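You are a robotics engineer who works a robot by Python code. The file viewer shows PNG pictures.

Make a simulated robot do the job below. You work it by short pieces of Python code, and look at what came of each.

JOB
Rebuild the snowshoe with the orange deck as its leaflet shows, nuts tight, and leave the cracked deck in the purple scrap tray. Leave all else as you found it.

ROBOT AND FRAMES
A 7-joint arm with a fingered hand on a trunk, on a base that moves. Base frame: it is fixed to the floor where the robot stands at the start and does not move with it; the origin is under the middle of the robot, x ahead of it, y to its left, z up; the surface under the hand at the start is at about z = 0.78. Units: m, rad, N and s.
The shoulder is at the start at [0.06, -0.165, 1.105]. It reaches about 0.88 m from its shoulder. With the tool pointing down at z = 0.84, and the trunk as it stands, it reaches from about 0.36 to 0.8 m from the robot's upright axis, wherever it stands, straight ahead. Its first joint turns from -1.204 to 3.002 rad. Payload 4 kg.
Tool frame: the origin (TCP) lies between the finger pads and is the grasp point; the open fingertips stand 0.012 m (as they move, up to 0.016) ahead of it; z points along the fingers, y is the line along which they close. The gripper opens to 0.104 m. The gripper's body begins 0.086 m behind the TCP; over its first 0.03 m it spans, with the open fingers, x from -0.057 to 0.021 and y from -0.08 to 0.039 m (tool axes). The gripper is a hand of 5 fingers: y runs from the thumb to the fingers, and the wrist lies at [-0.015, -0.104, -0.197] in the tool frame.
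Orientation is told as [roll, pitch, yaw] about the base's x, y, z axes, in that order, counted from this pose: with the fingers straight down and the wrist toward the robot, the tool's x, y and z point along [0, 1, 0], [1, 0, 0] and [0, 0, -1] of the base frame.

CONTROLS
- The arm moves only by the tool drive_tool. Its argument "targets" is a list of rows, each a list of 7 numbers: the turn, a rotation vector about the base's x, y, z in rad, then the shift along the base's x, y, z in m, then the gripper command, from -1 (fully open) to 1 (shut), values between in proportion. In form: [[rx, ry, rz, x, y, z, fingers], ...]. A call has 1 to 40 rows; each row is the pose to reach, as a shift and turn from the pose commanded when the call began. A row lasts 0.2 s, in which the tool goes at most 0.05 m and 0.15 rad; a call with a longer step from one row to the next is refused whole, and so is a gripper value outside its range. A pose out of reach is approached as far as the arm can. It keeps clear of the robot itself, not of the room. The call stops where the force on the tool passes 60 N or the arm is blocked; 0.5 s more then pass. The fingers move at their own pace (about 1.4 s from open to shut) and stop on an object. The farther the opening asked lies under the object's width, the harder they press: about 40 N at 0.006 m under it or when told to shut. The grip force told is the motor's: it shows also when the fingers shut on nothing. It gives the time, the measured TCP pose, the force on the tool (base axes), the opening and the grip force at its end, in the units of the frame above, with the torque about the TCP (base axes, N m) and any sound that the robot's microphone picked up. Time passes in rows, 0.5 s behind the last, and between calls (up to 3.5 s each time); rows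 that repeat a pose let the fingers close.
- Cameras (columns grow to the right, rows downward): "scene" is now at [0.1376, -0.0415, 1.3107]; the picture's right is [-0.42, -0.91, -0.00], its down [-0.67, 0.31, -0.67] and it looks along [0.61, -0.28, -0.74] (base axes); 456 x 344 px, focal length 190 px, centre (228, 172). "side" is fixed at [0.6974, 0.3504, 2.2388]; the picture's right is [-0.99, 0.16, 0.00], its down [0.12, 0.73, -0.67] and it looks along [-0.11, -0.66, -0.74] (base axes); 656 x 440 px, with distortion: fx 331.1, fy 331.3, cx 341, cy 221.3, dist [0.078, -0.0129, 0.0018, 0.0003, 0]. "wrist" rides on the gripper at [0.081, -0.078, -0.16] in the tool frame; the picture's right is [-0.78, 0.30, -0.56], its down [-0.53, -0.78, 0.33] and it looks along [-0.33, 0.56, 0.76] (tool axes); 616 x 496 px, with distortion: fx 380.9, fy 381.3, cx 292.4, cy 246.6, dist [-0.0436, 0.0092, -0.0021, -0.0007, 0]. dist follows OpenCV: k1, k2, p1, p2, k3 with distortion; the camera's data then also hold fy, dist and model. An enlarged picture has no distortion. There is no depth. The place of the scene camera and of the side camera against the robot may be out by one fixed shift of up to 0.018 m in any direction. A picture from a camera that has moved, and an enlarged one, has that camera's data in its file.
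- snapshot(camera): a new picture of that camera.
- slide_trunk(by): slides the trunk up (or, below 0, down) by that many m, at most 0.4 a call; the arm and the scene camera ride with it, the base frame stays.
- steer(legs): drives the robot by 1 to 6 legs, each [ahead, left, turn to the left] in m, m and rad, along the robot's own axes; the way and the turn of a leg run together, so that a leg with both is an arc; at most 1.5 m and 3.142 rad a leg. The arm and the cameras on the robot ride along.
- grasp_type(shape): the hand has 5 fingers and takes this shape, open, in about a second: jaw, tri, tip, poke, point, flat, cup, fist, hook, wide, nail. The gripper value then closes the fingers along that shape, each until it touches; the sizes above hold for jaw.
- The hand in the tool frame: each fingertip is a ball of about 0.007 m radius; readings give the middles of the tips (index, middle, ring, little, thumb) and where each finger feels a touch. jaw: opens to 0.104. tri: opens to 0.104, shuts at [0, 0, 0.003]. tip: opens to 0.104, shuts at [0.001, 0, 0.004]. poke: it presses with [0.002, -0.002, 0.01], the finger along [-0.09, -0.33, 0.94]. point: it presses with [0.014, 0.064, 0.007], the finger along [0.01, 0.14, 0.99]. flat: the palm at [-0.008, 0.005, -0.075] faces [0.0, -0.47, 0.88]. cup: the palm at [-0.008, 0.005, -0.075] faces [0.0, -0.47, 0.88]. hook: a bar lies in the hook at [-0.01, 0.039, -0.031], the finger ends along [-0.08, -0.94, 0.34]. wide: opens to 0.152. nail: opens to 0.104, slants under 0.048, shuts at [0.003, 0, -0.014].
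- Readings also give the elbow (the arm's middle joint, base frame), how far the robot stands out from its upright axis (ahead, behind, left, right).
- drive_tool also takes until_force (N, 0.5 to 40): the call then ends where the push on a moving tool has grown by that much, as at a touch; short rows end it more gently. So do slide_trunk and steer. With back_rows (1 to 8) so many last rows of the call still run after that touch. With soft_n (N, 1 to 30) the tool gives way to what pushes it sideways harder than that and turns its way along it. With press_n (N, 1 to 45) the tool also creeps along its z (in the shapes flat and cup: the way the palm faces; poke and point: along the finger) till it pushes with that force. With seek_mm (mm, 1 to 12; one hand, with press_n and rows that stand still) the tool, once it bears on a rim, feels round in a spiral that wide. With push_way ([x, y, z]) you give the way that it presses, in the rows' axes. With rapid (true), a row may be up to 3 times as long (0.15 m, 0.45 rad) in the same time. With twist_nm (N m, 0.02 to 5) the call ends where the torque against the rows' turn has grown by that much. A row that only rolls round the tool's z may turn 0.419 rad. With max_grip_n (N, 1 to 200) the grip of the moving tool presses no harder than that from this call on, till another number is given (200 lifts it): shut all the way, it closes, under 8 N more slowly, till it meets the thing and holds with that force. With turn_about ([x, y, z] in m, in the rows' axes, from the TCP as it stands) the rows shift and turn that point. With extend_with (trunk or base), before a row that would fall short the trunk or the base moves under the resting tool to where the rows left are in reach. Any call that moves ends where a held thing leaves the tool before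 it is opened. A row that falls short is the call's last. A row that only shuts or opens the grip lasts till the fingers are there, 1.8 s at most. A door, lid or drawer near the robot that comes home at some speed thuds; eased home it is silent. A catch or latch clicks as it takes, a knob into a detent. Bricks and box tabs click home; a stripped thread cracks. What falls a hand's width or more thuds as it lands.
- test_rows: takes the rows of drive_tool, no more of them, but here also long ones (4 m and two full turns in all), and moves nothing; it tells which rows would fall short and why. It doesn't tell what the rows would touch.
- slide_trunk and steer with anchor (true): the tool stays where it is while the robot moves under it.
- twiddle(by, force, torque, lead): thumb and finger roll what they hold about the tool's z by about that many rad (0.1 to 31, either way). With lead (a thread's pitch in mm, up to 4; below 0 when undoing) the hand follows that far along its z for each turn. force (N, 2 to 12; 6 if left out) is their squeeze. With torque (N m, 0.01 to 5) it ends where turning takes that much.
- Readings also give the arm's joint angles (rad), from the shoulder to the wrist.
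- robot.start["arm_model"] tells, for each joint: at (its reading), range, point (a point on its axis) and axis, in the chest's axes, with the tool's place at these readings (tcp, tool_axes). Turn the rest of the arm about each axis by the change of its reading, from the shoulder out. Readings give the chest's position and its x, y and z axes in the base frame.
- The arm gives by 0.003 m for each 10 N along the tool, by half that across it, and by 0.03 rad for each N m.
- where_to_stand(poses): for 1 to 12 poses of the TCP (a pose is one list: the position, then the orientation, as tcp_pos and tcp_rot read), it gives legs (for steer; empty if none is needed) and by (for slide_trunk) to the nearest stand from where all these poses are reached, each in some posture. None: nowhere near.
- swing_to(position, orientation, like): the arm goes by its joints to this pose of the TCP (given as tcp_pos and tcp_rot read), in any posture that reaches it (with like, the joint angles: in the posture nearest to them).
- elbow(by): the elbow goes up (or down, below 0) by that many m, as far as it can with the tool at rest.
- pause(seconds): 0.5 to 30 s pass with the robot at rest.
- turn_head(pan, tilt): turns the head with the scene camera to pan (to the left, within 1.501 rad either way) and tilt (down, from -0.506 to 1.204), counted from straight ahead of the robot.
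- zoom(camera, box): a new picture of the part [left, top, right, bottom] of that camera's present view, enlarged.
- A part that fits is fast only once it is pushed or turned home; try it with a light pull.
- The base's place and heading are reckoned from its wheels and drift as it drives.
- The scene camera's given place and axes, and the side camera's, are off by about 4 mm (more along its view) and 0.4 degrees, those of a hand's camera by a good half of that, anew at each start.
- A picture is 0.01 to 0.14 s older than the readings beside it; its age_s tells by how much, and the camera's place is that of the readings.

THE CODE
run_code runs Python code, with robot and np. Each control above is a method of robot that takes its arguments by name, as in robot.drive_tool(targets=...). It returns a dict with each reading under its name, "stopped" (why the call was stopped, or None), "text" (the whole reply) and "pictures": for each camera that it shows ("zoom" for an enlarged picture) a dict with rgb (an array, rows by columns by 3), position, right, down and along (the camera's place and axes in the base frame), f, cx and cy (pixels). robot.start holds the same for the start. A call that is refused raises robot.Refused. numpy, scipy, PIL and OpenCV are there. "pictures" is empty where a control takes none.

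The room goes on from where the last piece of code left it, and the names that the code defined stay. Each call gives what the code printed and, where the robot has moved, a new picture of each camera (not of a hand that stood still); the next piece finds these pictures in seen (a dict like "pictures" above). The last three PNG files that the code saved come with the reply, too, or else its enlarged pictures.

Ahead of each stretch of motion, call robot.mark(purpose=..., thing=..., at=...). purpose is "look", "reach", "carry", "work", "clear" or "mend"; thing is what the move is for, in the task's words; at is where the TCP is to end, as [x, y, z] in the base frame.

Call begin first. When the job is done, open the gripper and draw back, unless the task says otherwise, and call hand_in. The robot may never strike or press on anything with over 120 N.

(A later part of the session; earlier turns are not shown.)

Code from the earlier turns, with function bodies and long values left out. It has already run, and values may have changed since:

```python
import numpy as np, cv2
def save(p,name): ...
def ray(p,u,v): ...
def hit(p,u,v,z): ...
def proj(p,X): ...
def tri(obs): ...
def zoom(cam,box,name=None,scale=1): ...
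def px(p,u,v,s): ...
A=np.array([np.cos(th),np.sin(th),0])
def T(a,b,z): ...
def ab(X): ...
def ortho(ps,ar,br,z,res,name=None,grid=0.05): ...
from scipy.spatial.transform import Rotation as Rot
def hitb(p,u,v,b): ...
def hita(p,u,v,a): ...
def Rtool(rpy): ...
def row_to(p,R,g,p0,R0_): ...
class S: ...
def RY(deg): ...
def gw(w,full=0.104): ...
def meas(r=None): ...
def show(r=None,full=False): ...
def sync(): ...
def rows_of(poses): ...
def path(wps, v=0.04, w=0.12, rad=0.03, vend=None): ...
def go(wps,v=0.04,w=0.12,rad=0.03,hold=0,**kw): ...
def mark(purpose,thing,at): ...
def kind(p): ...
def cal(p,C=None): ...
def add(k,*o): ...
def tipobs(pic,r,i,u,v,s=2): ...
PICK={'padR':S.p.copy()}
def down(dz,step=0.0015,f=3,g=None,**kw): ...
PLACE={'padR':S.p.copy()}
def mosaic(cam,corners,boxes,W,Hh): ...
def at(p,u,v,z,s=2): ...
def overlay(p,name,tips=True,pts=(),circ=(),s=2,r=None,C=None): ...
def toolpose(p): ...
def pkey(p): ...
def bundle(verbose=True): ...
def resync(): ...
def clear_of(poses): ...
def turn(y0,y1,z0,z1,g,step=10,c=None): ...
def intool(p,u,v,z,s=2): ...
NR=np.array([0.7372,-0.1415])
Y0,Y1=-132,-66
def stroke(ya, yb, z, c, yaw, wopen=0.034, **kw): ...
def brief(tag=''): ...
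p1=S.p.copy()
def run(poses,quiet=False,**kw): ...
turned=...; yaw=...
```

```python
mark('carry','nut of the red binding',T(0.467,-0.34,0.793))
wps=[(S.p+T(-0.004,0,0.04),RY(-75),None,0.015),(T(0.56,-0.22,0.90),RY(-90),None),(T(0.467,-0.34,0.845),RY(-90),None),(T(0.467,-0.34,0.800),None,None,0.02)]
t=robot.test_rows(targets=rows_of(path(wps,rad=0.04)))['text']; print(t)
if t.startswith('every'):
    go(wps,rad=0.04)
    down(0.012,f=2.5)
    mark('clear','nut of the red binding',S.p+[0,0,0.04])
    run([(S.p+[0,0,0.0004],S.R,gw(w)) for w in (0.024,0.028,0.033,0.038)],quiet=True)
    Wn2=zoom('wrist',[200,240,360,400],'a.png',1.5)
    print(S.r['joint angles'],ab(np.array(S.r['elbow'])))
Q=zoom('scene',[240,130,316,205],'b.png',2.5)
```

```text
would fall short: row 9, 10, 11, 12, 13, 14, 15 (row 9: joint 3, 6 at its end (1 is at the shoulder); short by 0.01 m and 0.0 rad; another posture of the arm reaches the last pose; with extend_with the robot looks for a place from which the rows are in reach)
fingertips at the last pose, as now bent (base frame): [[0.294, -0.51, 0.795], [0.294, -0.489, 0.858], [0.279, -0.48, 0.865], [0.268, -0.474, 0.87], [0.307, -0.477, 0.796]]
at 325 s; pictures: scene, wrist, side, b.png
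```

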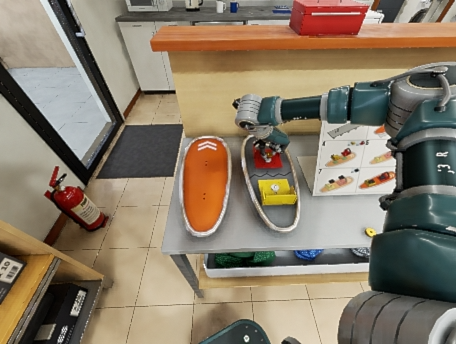

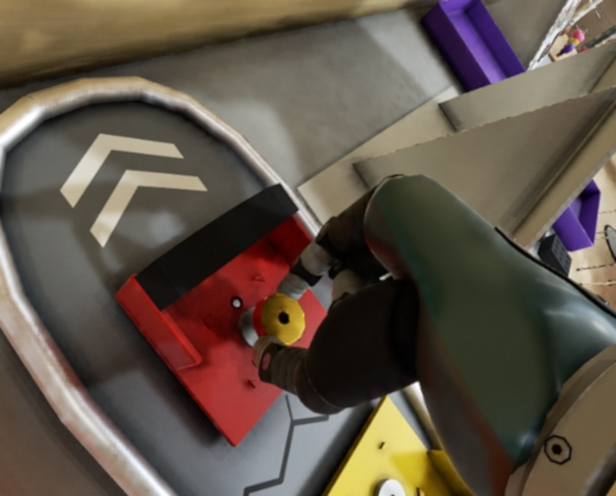

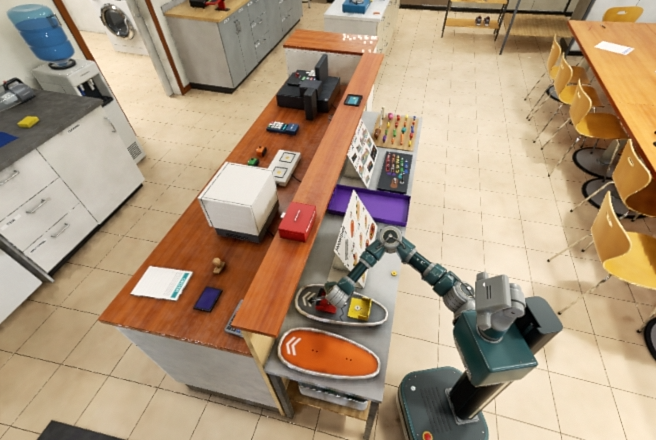

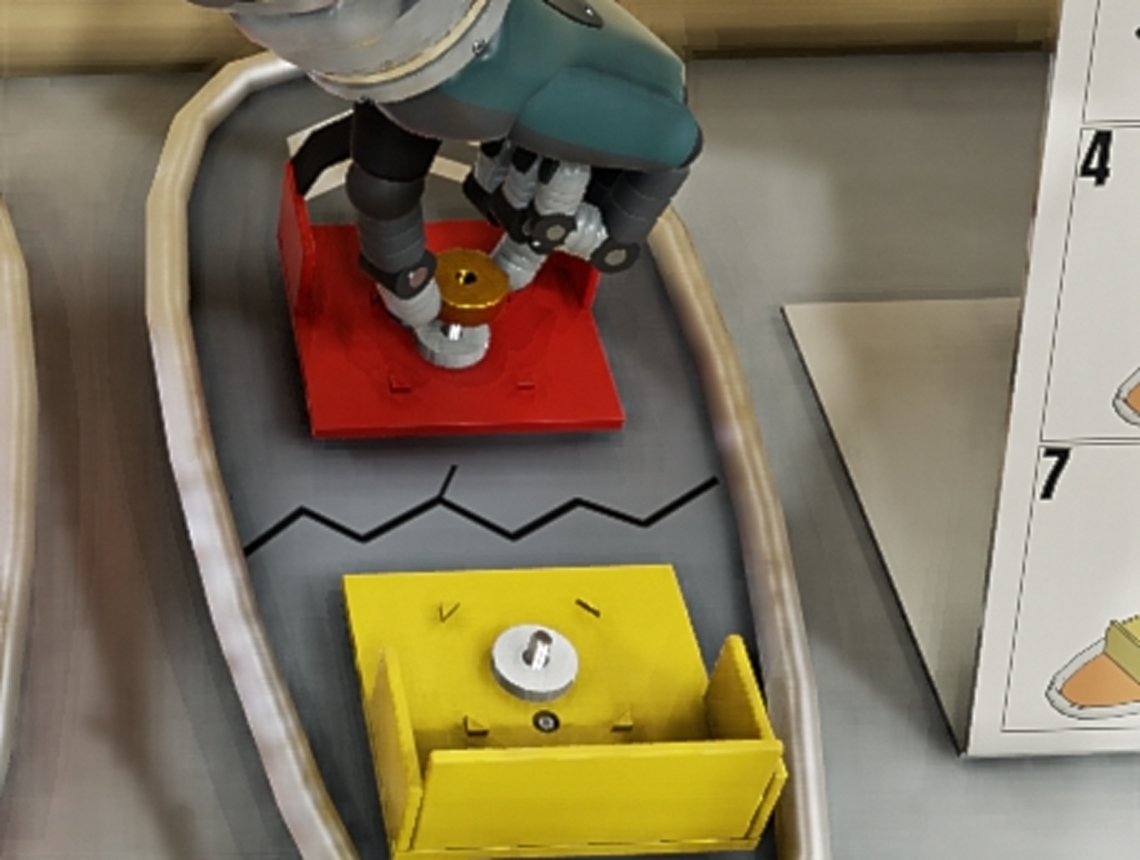

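```python
AM=robot.start['arm_model']; q0=np.array(AM['at']); AX=np.array(AM['axis']); AX/=np.linalg.norm(AX,axis=1)[:,None]; PP=np.array(AM['point']); LIM=np.array(AM['range'])
TC0=np.array(AM['tcp']); TR0=np.array(AM['tool_axes']).T
def fk(q):
    R=np.eye(3);t=np.zeros(3);pts=[]
    for i in range(7):
        pts.append(R@PP[i]+t)
        Ri=Rot.from_rotvec(AX[i]*(q[i]-q0[i])).as_matrix(); t=t+R@(PP[i]-Ri@PP[i]); R=R@Ri
    return R@TC0+t,R@TR0,pts
from scipy.optimize import minimize
def ik(p,R,chest,head=0.0,qi=None):
    Rh=Rot.from_rotvec([0,0,head]).as_matrix(); pl=Rh.T@(p-chest);Rl=Rh.T@R
    qi=np.array([1.75,1.1,-1.95,1.5,-1.9,1.7,-0.9]) if qi is None else qi
    def con(x):
        a,b,_=fk(x[:7]);return np.r_[a-pl,0.3*Rot.from_matrix(b@Rl.T).as_rotvec()]
    s=minimize(lambda x:-x[7]+0.002*np.sum((x[:7]-qi)**2),np.r_[qi,0],constraints=[{'type':'eq','fun':con},{'type':'ineq','fun':lambda x:np.r_[x[:7]-LIM[:,0]-x[7],LIM[:,1]-x[:7]-x[7]]}],method='SLSQP',options={'maxiter':60})
    ok=np.linalg.norm(con(s.x))<0.002
    return (s.x[7] if ok else -9),s.x[:7],chest+Rh@fk(s.x[:7])[2][3]
poses={'red-132':(T(.738,-.14,.84),-132),'red-66':(T(.738,-.14,.84),-66),'redbind':(T(.773,-.14,.89),-90),'yel':(T(.57,-.14,.9),-90),'n':(T(.467,-.34,.8),-90),'n2':(T(.467,-.25,.85),-90),'gap':(T(.475,-.02,.8),-90),'pad':(T(.54,-.645,.8),-90),'orangeL':(T(.69,.172,.81),-90),'orTail':(T(.56,.085,.81),-90)}
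for fw in (0.1,0.05):
  for dz in (0,0.1,0.2,0.28):
    ch=np.array([0.003,-0.003,1.103+dz])+fw*A
    print(fw,dz,{k:round(float(ik(p,RY(y),ch)[0]),2) for k,(p,y) in poses.items()})
```

```text
0.1 0 {'red-132': 0.22, 'red-66': 0.4, 'redbind': 0.3, 'yel': 0.18, 'n': 0.11, 'n2': -0.01, 'gap': 0.33, 'pad': 0.62, 'orangeL': 0.28, 'orTail': 0.36}
0.1 0.1 {'red-132': 0.33, 'red-66': 0.51, 'redbind': 0.4, 'yel': 0.28, 'n': 0.29, 'n2': 0.13, 'gap': 0.38, 'pad': 0.83, 'orangeL': 0.33, 'orTail': 0.4}
0.1 0.2 {'red-132': 0.42, 'red-66': 0.63, 'redbind': 0.51, 'yel': 0.38, 'n': 0.41, 'n2': 0.35, 'gap': 0.43, 'pad': 0.92, 'orangeL': -9.0, 'orTail': 0.44}
0.1 0.28 {'red-132': -9.0, 'red-66': 0.63, 'redbind': 0.61, 'yel': 0.47, 'n': 0.41, 'n2': 0.49, 'gap': 0.49, 'pad': 0.57, 'orangeL': -9.0, 'orTail': 0.5}
0.05 0 {'red-132': 0.18, 'red-66': 0.46, 'redbind': 0.33, 'yel': 0.2, 'n': 0.26, 'n2': 0.0, 'gap': 0.35, 'pad': 0.75, 'orangeL': 0.23, 'orTail': 0.35}
0.05 0.1 {'red-132': 0.27, 'red-66': 0.56, 'redbind': 0.43, 'yel': 0.3, 'n': 0.42, 'n2': 0.27, 'gap': 0.39, 'pad': 0.94, 'orangeL': -9.0, 'orTail': 0.39}
0.05 0.2 {'red-132': -9.0, 'red-66': 0.69, 'redbind': 0.55, 'yel': 0.41, 'n': 0.5, 'n2': 0.47, 'gap': 0.45, 'pad': 0.76, 'orangeL': -9.0, 'orTail': 0.45}
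0.05 0.28 {'red-132': -9.0, 'red-66': 0.69, 'redbind': -9.0, 'yel': 0.5, 'n': 0.5, 'n2': 0.56, 'gap': 0.52, 'pad': -9.0, 'orangeL': -9.0, 'orTail': 0.52}
at 325 s; pictures: none, as the robot has not moved
```

```python
go([(S.p+T(-0.004,0,0.04),RY(-75),None,0.015),(T(0.66,-0.16,0.905),RY(-90),None)],quiet=True)
S.r=robot.slide_trunk(by=0.15,anchor=True); show(); print(S.r['chest position'],S.r['joint angles'])
resync()
wps=[(T(0.54,-0.25,0.89),RY(-90),None),(T(0.467,-0.34,0.845),RY(-90),None),(T(0.467,-0.34,0.800),None,None,0.02)]
t=robot.test_rows(targets=rows_of(path(wps,rad=0.04)))['text']; print(t)
if t.startswith('every'):
    go(wps,rad=0.04)
    down(0.012,f=2.5)
    mark('clear','nut of the red binding',S.p+[0,0,0.04])
    run([(S.p+[0,0,0.0004],S.R,gw(w)) for w in (0.024,0.028,0.033,0.038)],quiet=True)
    Wn2=zoom('wrist',[200,240,360,400],'a.png',1.5)
    print(S.r['joint angles'],ab(np.array(S.r['elbow'])))
Q=zoom('side',[300,280,390,340],'b.png',2)
```

```text
t 328.9 stop None | abz [ 0.6616 -0.1607  0.9025] rot(a,b,z) [-0.    0.17  0.69] cmd [ 0.66  -0.16   0.905] | F [-0.6  0.1 -0.6] M [0.03 0.02 0.03] w 0.0224 grip 9.6
    touch: [[0.0008, 0.012, 0.004], -, -, -, [-0.0003, -0.0127, 0.0027]]
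[0.0953, -0.0429, 1.2512] [1.714, 0.955, -2.231, 1.737, -1.829, 1.621, -0.363]
every row is in reach
fingertips at the last pose, as now bent (base frame): [[0.293, -0.51, 0.796], [0.293, -0.489, 0.859], [0.279, -0.48, 0.866], [0.268, -0.474, 0.871], [0.308, -0.478, 0.798]]
t 331.3 stop None | abz [ 0.4657 -0.3398  0.8016] rot(a,b,z) [-0.17 -0.29 -0.29] cmd [ 0.467 -0.34   0.8  ] | F [ 0.3  0.  -0.3] M [-0.02  0.01  0.  ] w 0.0205 grip 9.6
    touch: [[0.0007, 0.0114, 0.004], -, -, -, [0.0002, -0.0137, 0.0027]]
    joints allow a turn about the tool's z of: [4.712, -0.524]
t 333.4 stop stopped in row 8: the force on the tool changed by as much as was asked; the commanded pose now lies on the row's line, as far along as the tool got | abz [ 0.4679 -0.34    0.7922] rot(a,b,z) [-0.17 -0.23 -0.29] cmd [ 0.467  -0.34    0.7922] | F [-0.5  0.7 -0.1] M [ 0.03 -0.01 -0.02] w 0.0209 grip 10.7
    touch: [[0.0014, 0.0118, 0.0048], -, -, -, [0.0013, -0.0129, 0.0027]]
    joints allow a turn about the tool's z of: [4.538, -0.524]
    stopped in row 8: the force on the tool changed by as much as was asked; the commanded pose now lies on the row's line, as far along as the tool got
[1.302, 1.529, -2.299, 2.103, -2.431, 1.403, -0.204] [ 0.37180272 -0.43068041  1.2301    ]
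at 335 s; pictures: scene, wrist, side, a.png, b.png
```

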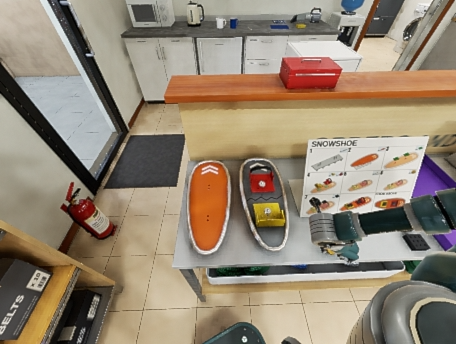

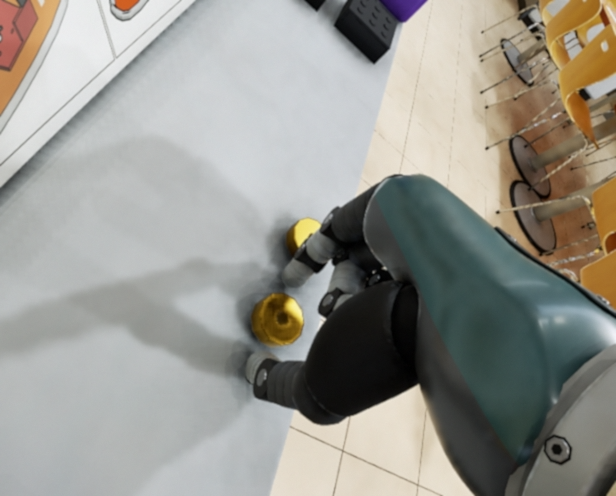

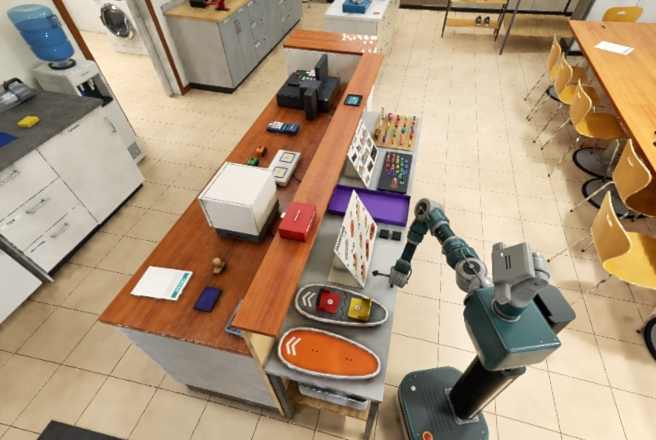

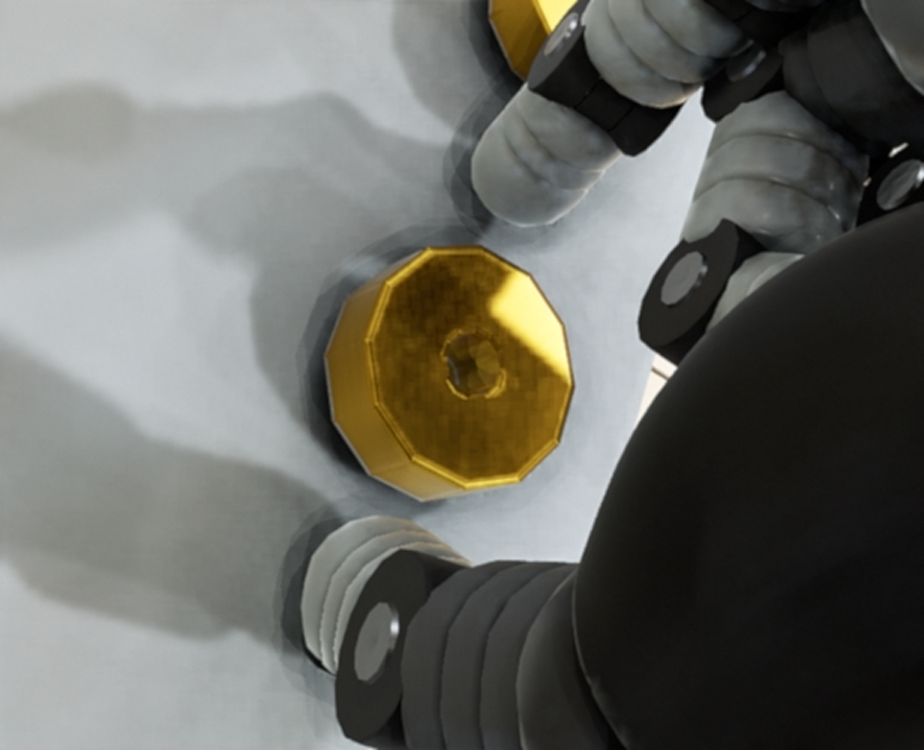

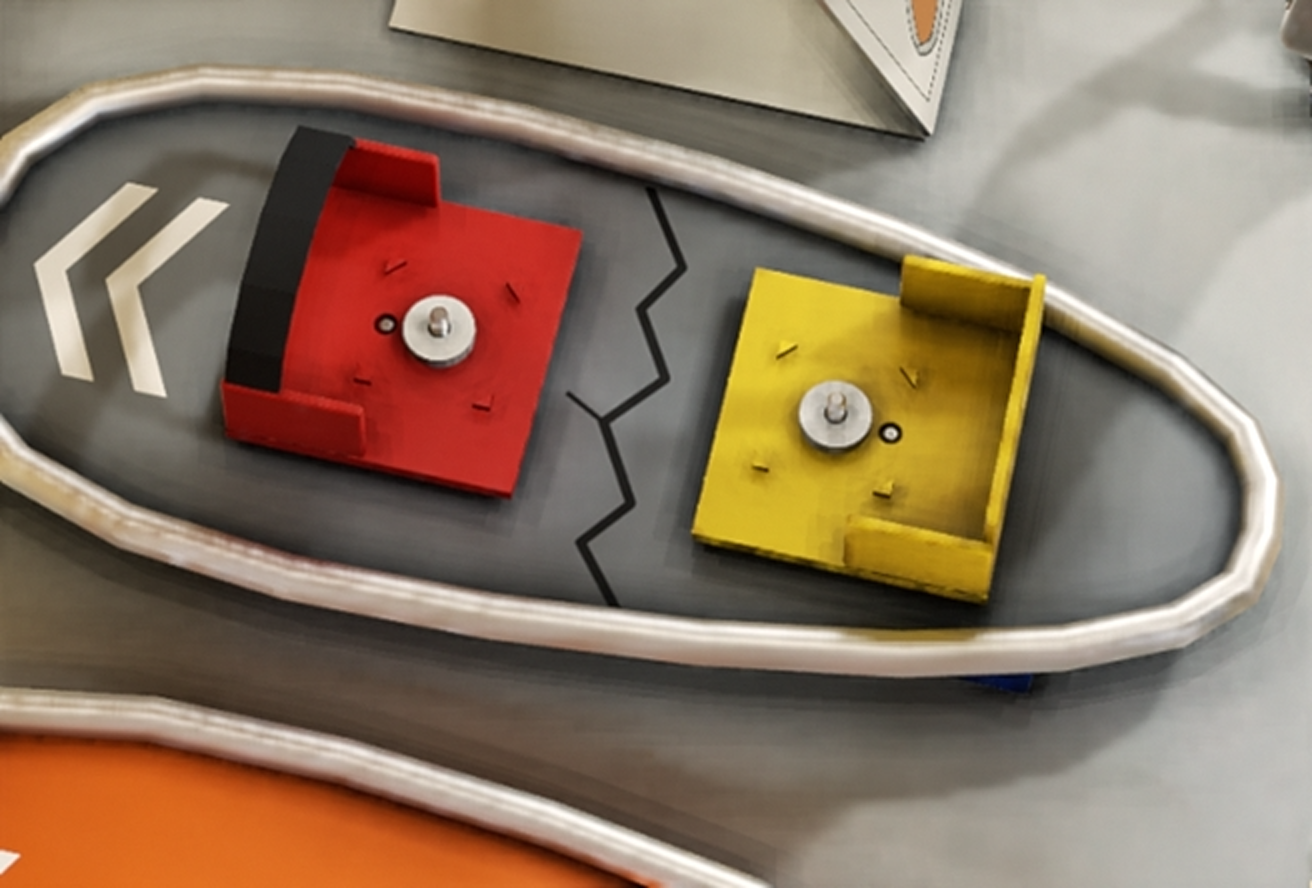

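```python
PLACE['nut2']=T(*at(Wn2,473,366,0.7918,1.5)); PLACE['nut1']=T(0.4669,-0.3927,0.7918); print(ab(PLACE['nut2']))
go([(S.p+[0,0,0.05],RY(-90),None,0.025),(T(0.51,-0.28,0.885),None,None)],quiet=True)
mark('reach','washer on the yellow binding',T(0.607,-0.141,0.826))
S.r=robot.grasp_type(shape='nail'); S.g=-1; print(S.r['fingertips'],S.r['width'])
go([(T(0.57,-0.18,0.905),None,gw(0.05)),(T(0.606,-0.141,0.895),None,gw(0.034)),(T(0.606,-0.141,0.855),None,None,0.015)],rad=0.04,hold=2)
print(S.r['fingertips'])
```

```text
[ 0.46680628 -0.33887061  0.7918    ]
[[0.0003, 0.0578, 0.0027], [-0.0083, -0.0044, -0.0478], [-0.026, -0.0071, -0.0555], [-0.0364, -0.0078, -0.0622], [0.0005, -0.0588, 0.002]] 0.098
t 339.8 stop None | abz [ 0.6088 -0.141   0.8554] rot(a,b,z) [-0.17 -0.23 -0.29] cmd [ 0.606 -0.141  0.855] | F [-0.5 -0.2  0.1] M [-0.03 -0.   -0.01] w 0.0335 grip 0.1
    mean force: [0.09, 0.06, -0.01]
    joints allow a turn about the tool's z of: [3.491, -2.269]
[[0.0013, 0.0243, -0.0141], [-0.0083, -0.0044, -0.0478], [-0.026, -0.0071, -0.0555], [-0.0353, -0.0076, -0.0617], [0.002, -0.0246, -0.0144]]
at 340 s; pictures: scene, wrist, side
```

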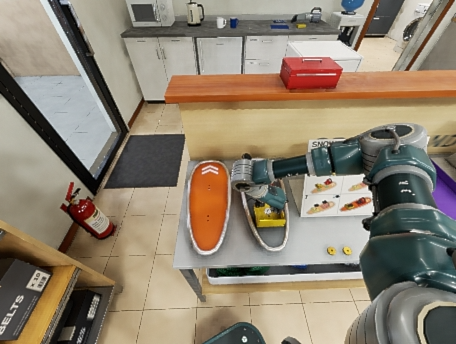

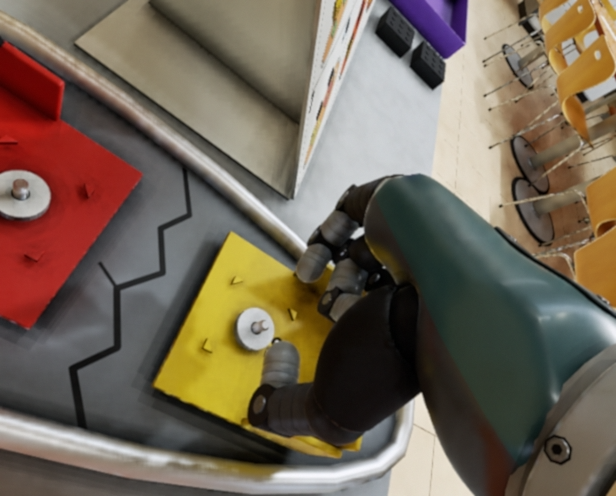

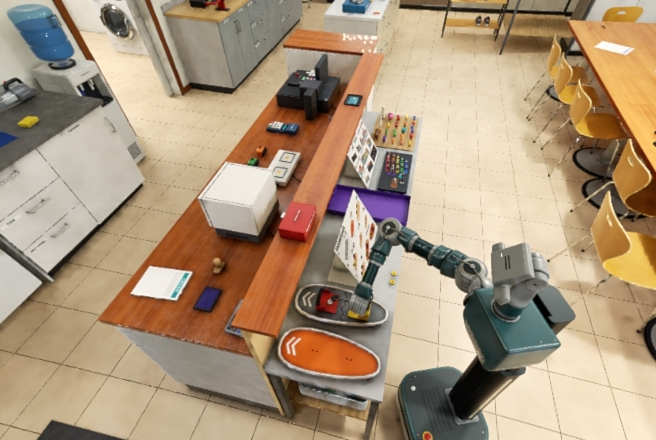

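```python
def tips_now():
    r=robot.test_rows(targets=[[0,0,0,0,0,0,S.g]]); return ab(np.array(r['fingertips at the last pose, as now bent (base frame)']))
print(np.round(tips_now(),4))
W=zoom('wrist',[180,240,360,400],'a.png',2); print(ab(toolpose(W)[0]))
Q=zoom('scene',[240,180,300,230],'b.png',2)
```

```text
[[ 0.6078 -0.1652  0.869 ]
 [ 0.5972 -0.1372  0.902 ]
 [ 0.5817 -0.1339  0.909 ]
 [ 0.5706 -0.1331  0.915 ]
 [ 0.608  -0.1164  0.87  ]]
[ 0.60711162 -0.14217026  0.85550497]
at 340 s; pictures: scene, wrist, side, a.png, b.png
```

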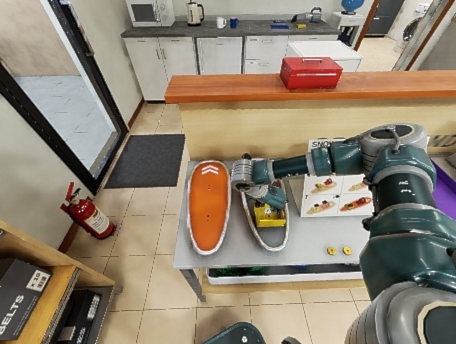

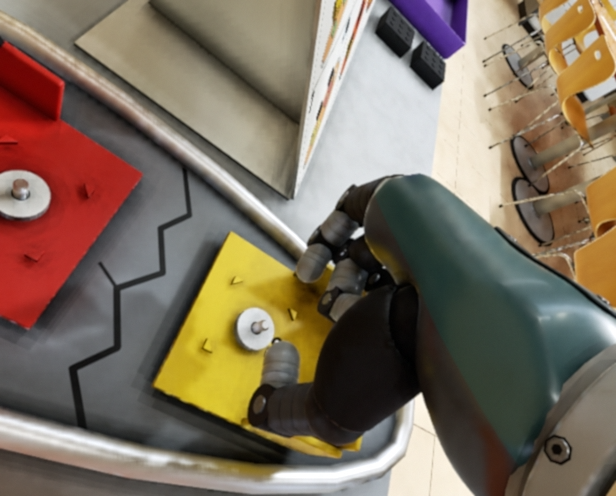

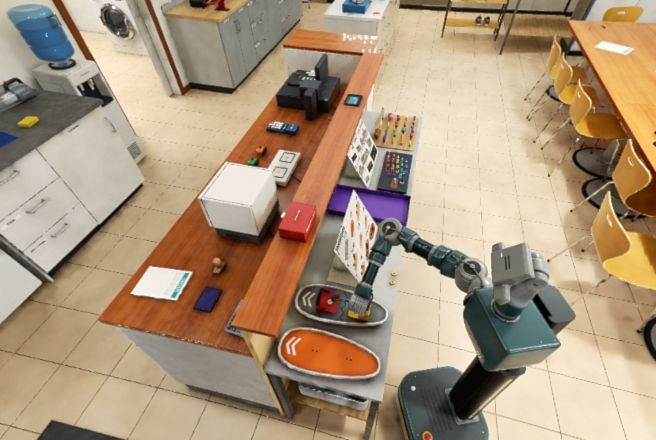

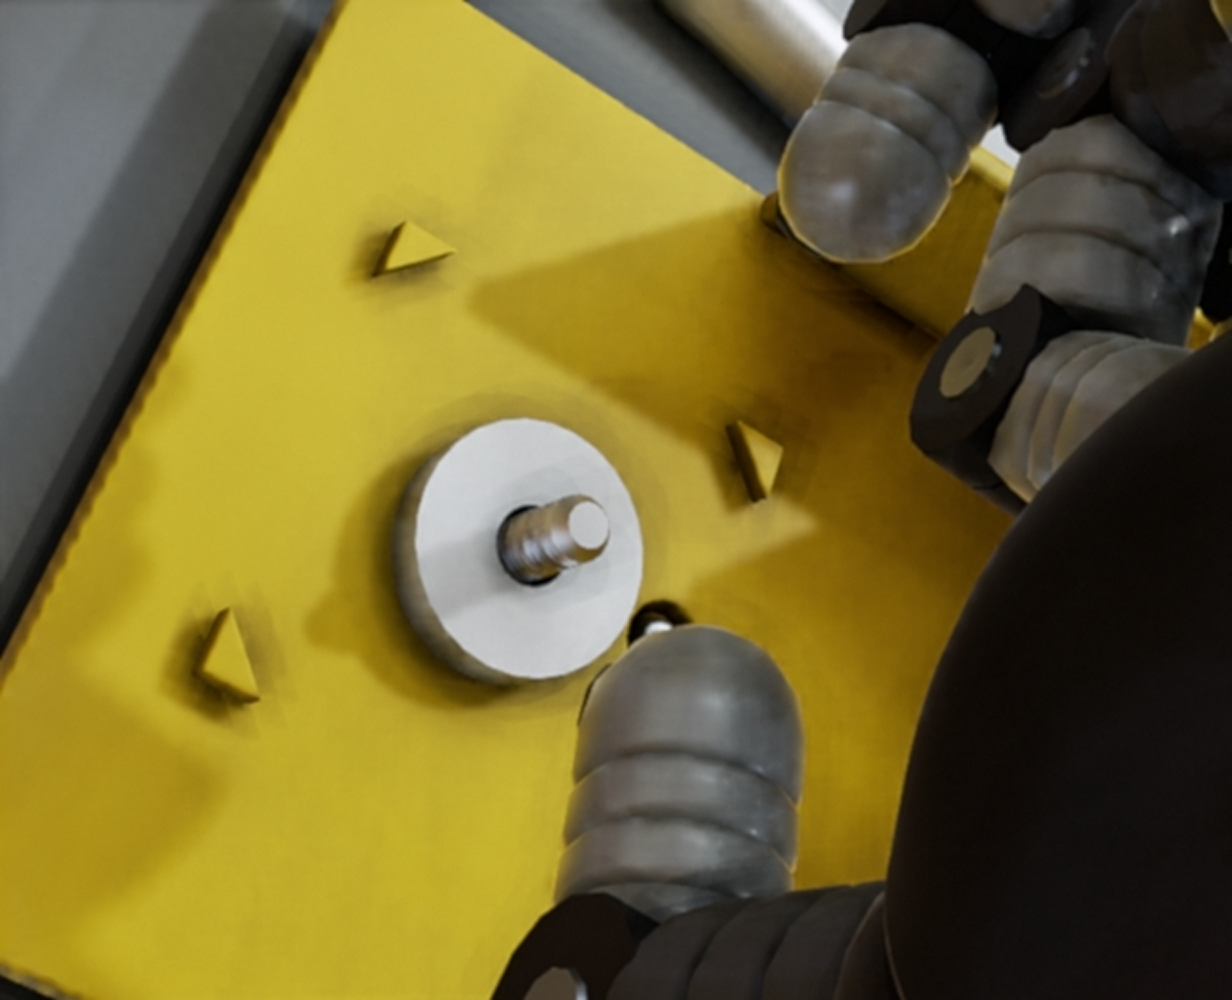

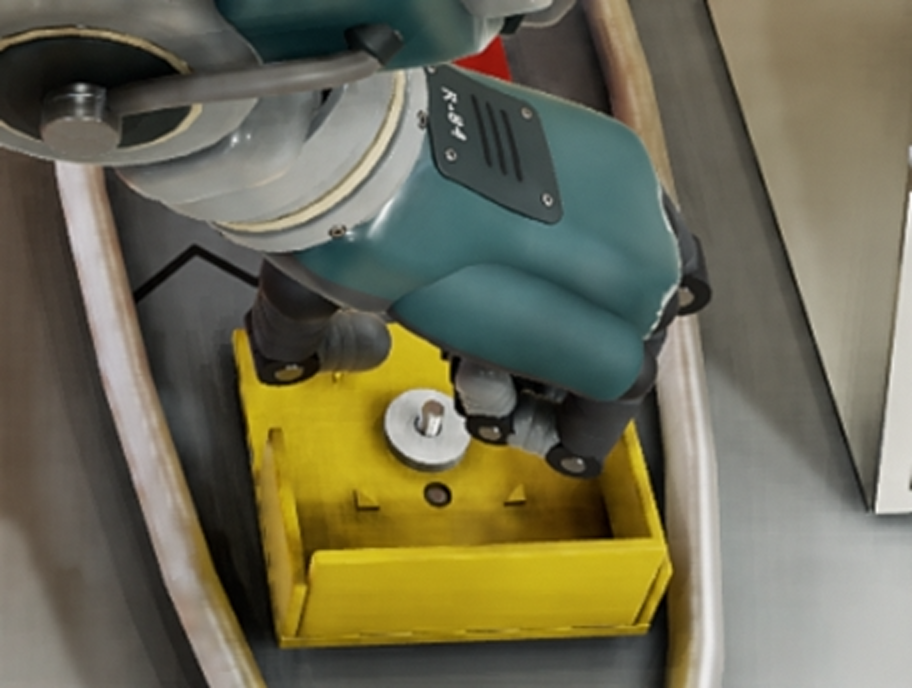

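```python
pp,RR=toolpose(W); q=cal(Q)
def toolpt(q,u,v,x,pp,RR,s=2):
    o,d=ray(q,(u+.5)/s-.5,(v+.5)/s-.5); ot=RR.T@(o-pp); dt=RR.T@d; return np.round(ot+dt*(x-ot[0])/dt[0],4)
for nm,u,v,x in (('littlePIP',572,463,-0.046),('littleDIP',489,430,-0.045),('indexPIP',688,293,-0.006),('thumbIP',288,371,-0.007),('thumbtip',365,340,0.002),('hand edge',620,400,-0.056)): print(nm,toolpt(q,u,v,x,pp,RR))
W2_=zoom('wrist',[240,160,420,440],'a.png',2)
print('washer top',intool(W,530,548,0.8295),'stud top',intool(W,588,524,0.8385))
print('dia',at(W,418,540,0.8295),at(W,643,556,0.8295),at(W,525,419,0.8295),at(W,535,679,0.8295))
Qs=zoom('side',[335,280,395,325],'b.png',2)
```

```text
littlePIP [-0.046   0.0164 -0.0331]
littleDIP [-0.045  -0.0062 -0.0485]
indexPIP [-0.006   0.0519 -0.0444]
thumbIP [-0.007  -0.0456 -0.0156]
thumbtip [ 0.002  -0.0241 -0.0147]
hand edge [-0.056   0.0166 -0.0791]
washer top (array([ 0.001 , -0.0019,  0.026 ]), array([ 0.6082, -0.1403,  0.8295]), array([ 0.6071, -0.1422,  0.8555])) stud top (array([ 0.0006, -0.0011,  0.017 ]), array([ 0.6078, -0.1412,  0.8385]), array([ 0.6071, -0.1422,  0.8555]))
dia [ 0.6183913  -0.13595604  0.8295    ] [ 0.5974097  -0.14504417  0.8295    ] [ 0.61327189 -0.15088415  0.8295    ] [ 0.60334597 -0.13005361  0.8295    ]
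at 340 s; pictures: a.png, b.png
```

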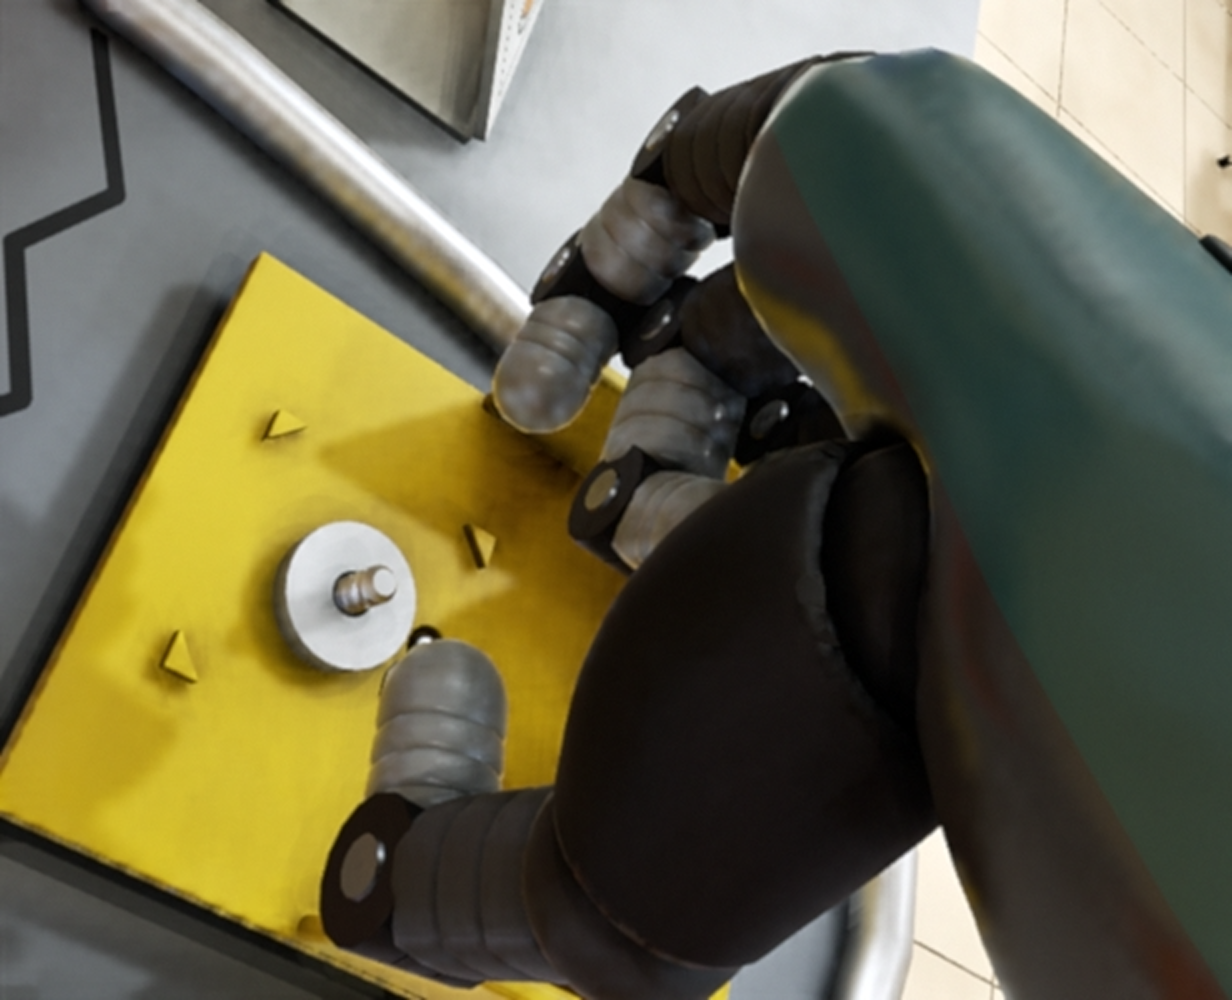

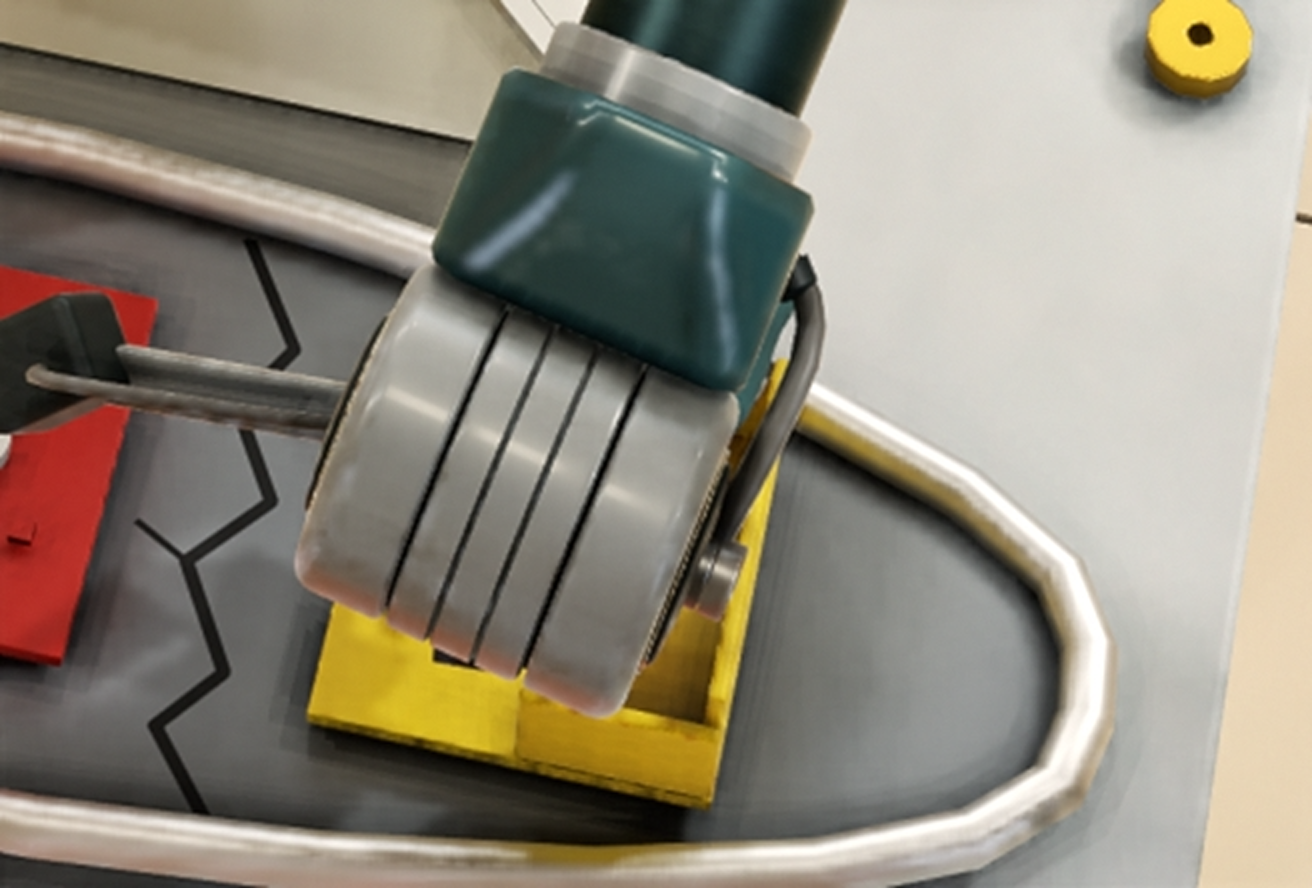

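```python
go([(S.p+T(-0.0005,0.0012,0)+[0,0,0.8205-S.p[2]],None,None)],v=0.012,until_force=3)
pxy=S.p.copy(); Rk=S.R.copy()
run([(S.p,S.R,S.g)]*3,press_n=3); 
print(S.r['fingertips'])
run([(S.p,S.R,1.0)]*4,press_n=3,max_grip_n=5)
print(S.r['fingertips'])
W=zoom('wrist',[220,240,380,400],'a.png',2)
Q=zoom('scene',[240,185,300,235],'b.png',2)
```

```text
t 341.7 stop None | abz [ 0.6059 -0.1411  0.8206] rot(a,b,z) [-0.17 -0.23 -0.29] cmd [ 0.6055 -0.1398  0.8205] | F [-0.5 -0.2 -1. ] M [ 0.01  0.03 -0.02] w 0.0333 grip 0.1
    joints allow a turn about the tool's z of: [3.491, -1.396]
t 342.8 stop None | abz [ 0.6079 -0.1418  0.8174] rot(a,b,z) [-0.17 -0.23 -0.29] cmd [ 0.6079 -0.1418  0.8174] | F [-0.6 -0.4 -0.2] M [-0.    0.01  0.01] w 0.0333 grip 0.0
    mean force: [0.1, 0.14, -0.13]
    joints allow a turn about the tool's z of: [3.491, -1.396]
[[0.0013, 0.0243, -0.0141], [-0.0083, -0.0044, -0.0478], [-0.026, -0.0071, -0.0555], [-0.0374, -0.0082, -0.0627], [0.002, -0.0246, -0.0144]]
t 345.0 stop None | abz [ 0.6079 -0.1417  0.8176] rot(a,b,z) [-0.17 -0.23 -0.29] cmd [ 0.6079 -0.1417  0.8176] | F [-1.1 -1.3  1.4] M [ 0.01 -0.02 -0.01] w 0.0171 grip 4.8
    mean force: [-0.73, -1.02, 3.71]
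    touch: [[0.0009, 0.0112, -0.0091], -, -, -, [0.001, -0.0127, -0.0086]]
    joints allow a turn about the tool's z of: [3.491, -1.396]
[[0.0027, 0.0161, -0.0139], [-0.0095, -0.0026, -0.056], [-0.0251, -0.0064, -0.0631], [-0.0373, -0.0058, -0.0696], [0.0026, -0.0165, -0.0148]]
at 345 s; pictures: scene, wrist, side, a.png, b.png
```

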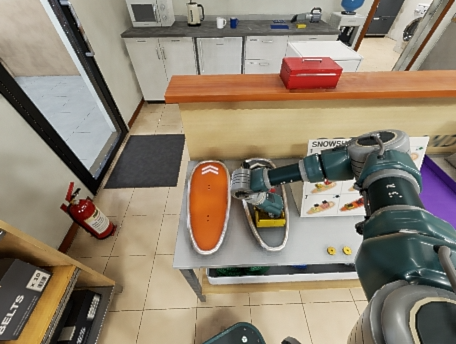

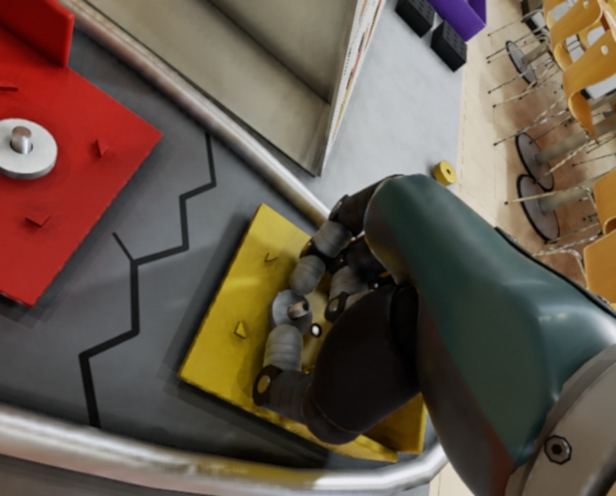

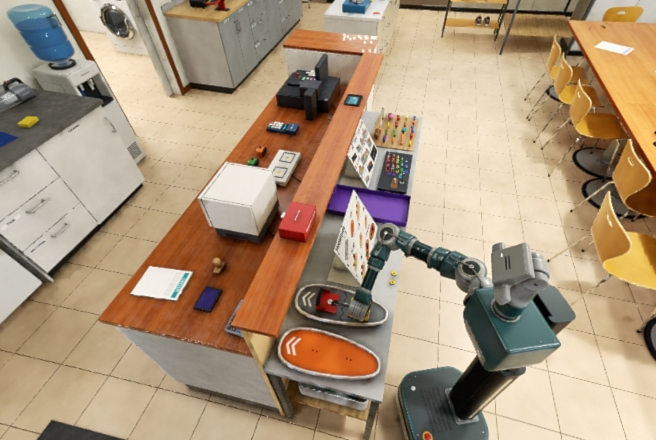

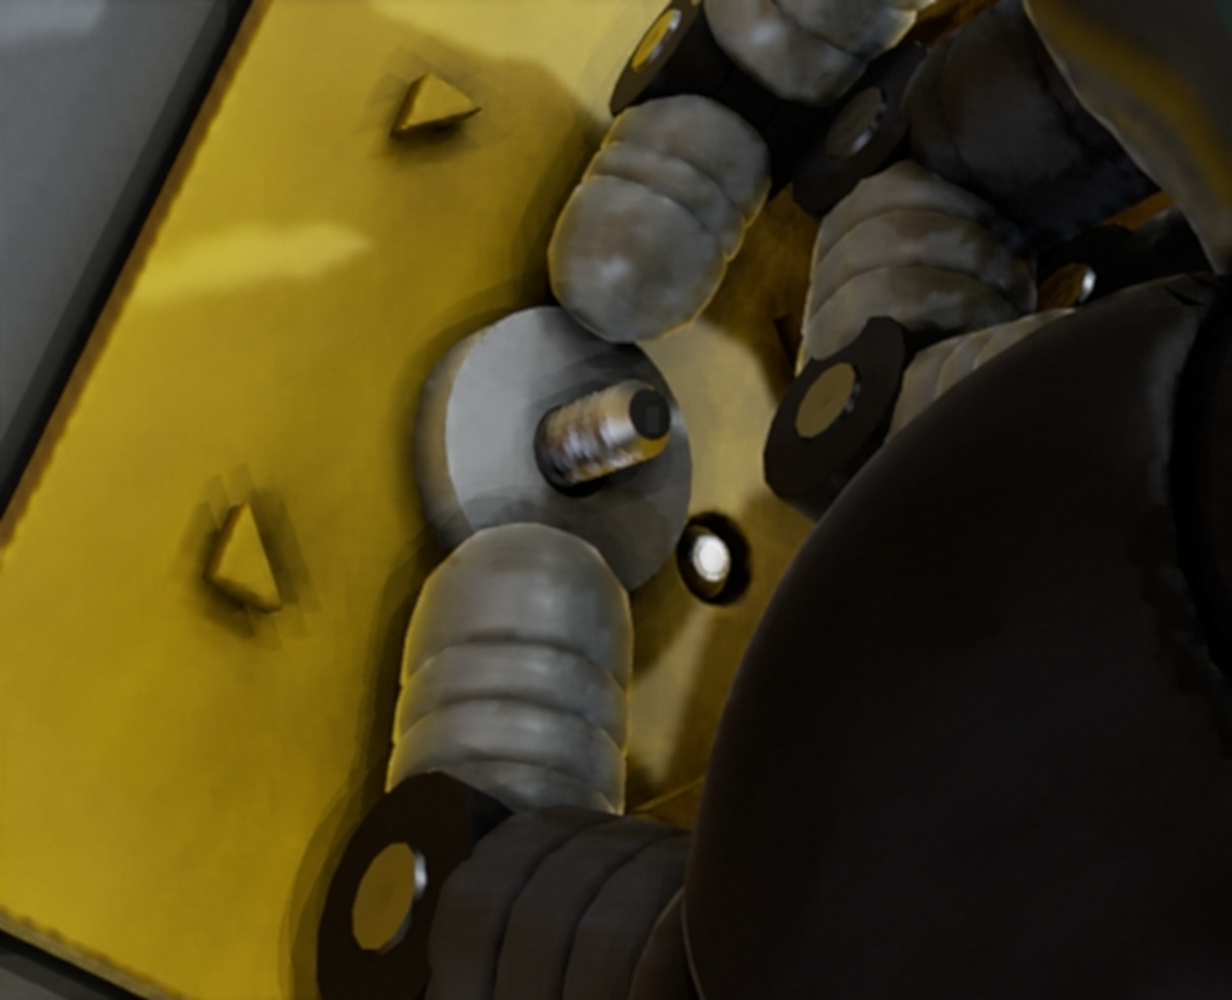

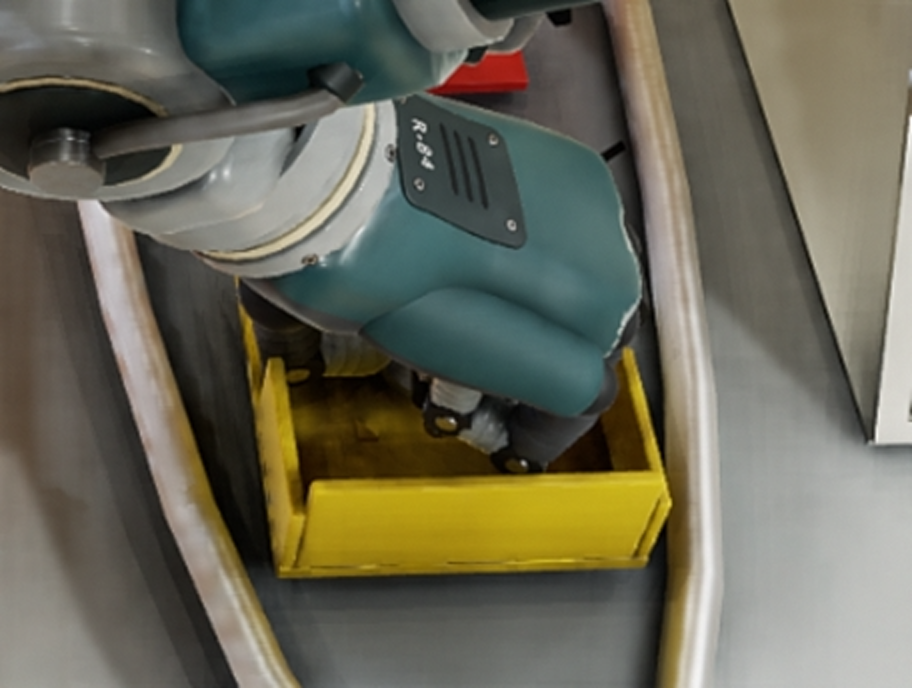

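```python
S.p=np.r_[pxy[:2],0.8170]; S.R=Rk
PICK['washY']=S.p.copy()
mark('carry','washer of the yellow binding',T(0.467,-0.285,0.776))
run([(S.p+[0,0,dz],S.R,1.0) for dz in (0.003,0.008,0.014,0.021,0.029,0.037)])
W=zoom('wrist',[220,240,380,400],'a.png',2)
```

```text
t 346.6 stop stopped in row 6: the held thing left the tool; the commanded pose is now the measured one | abz [ 0.6074 -0.1405  0.8398] rot(a,b,z) [-0.17 -0.23 -0.29] cmd [ 0.6055 -0.1398  0.8396] | F [ 0.6 -0.7  0.5] M [-0.03  0.01 -0.01] w 0.0121 grip 3.3
    joints allow a turn about the tool's z of: [3.491, -2.269]
    stopped in row 6: the held thing left the tool; the commanded pose is now the measured one
at 347 s; pictures: scene, wrist, side, a.png
```

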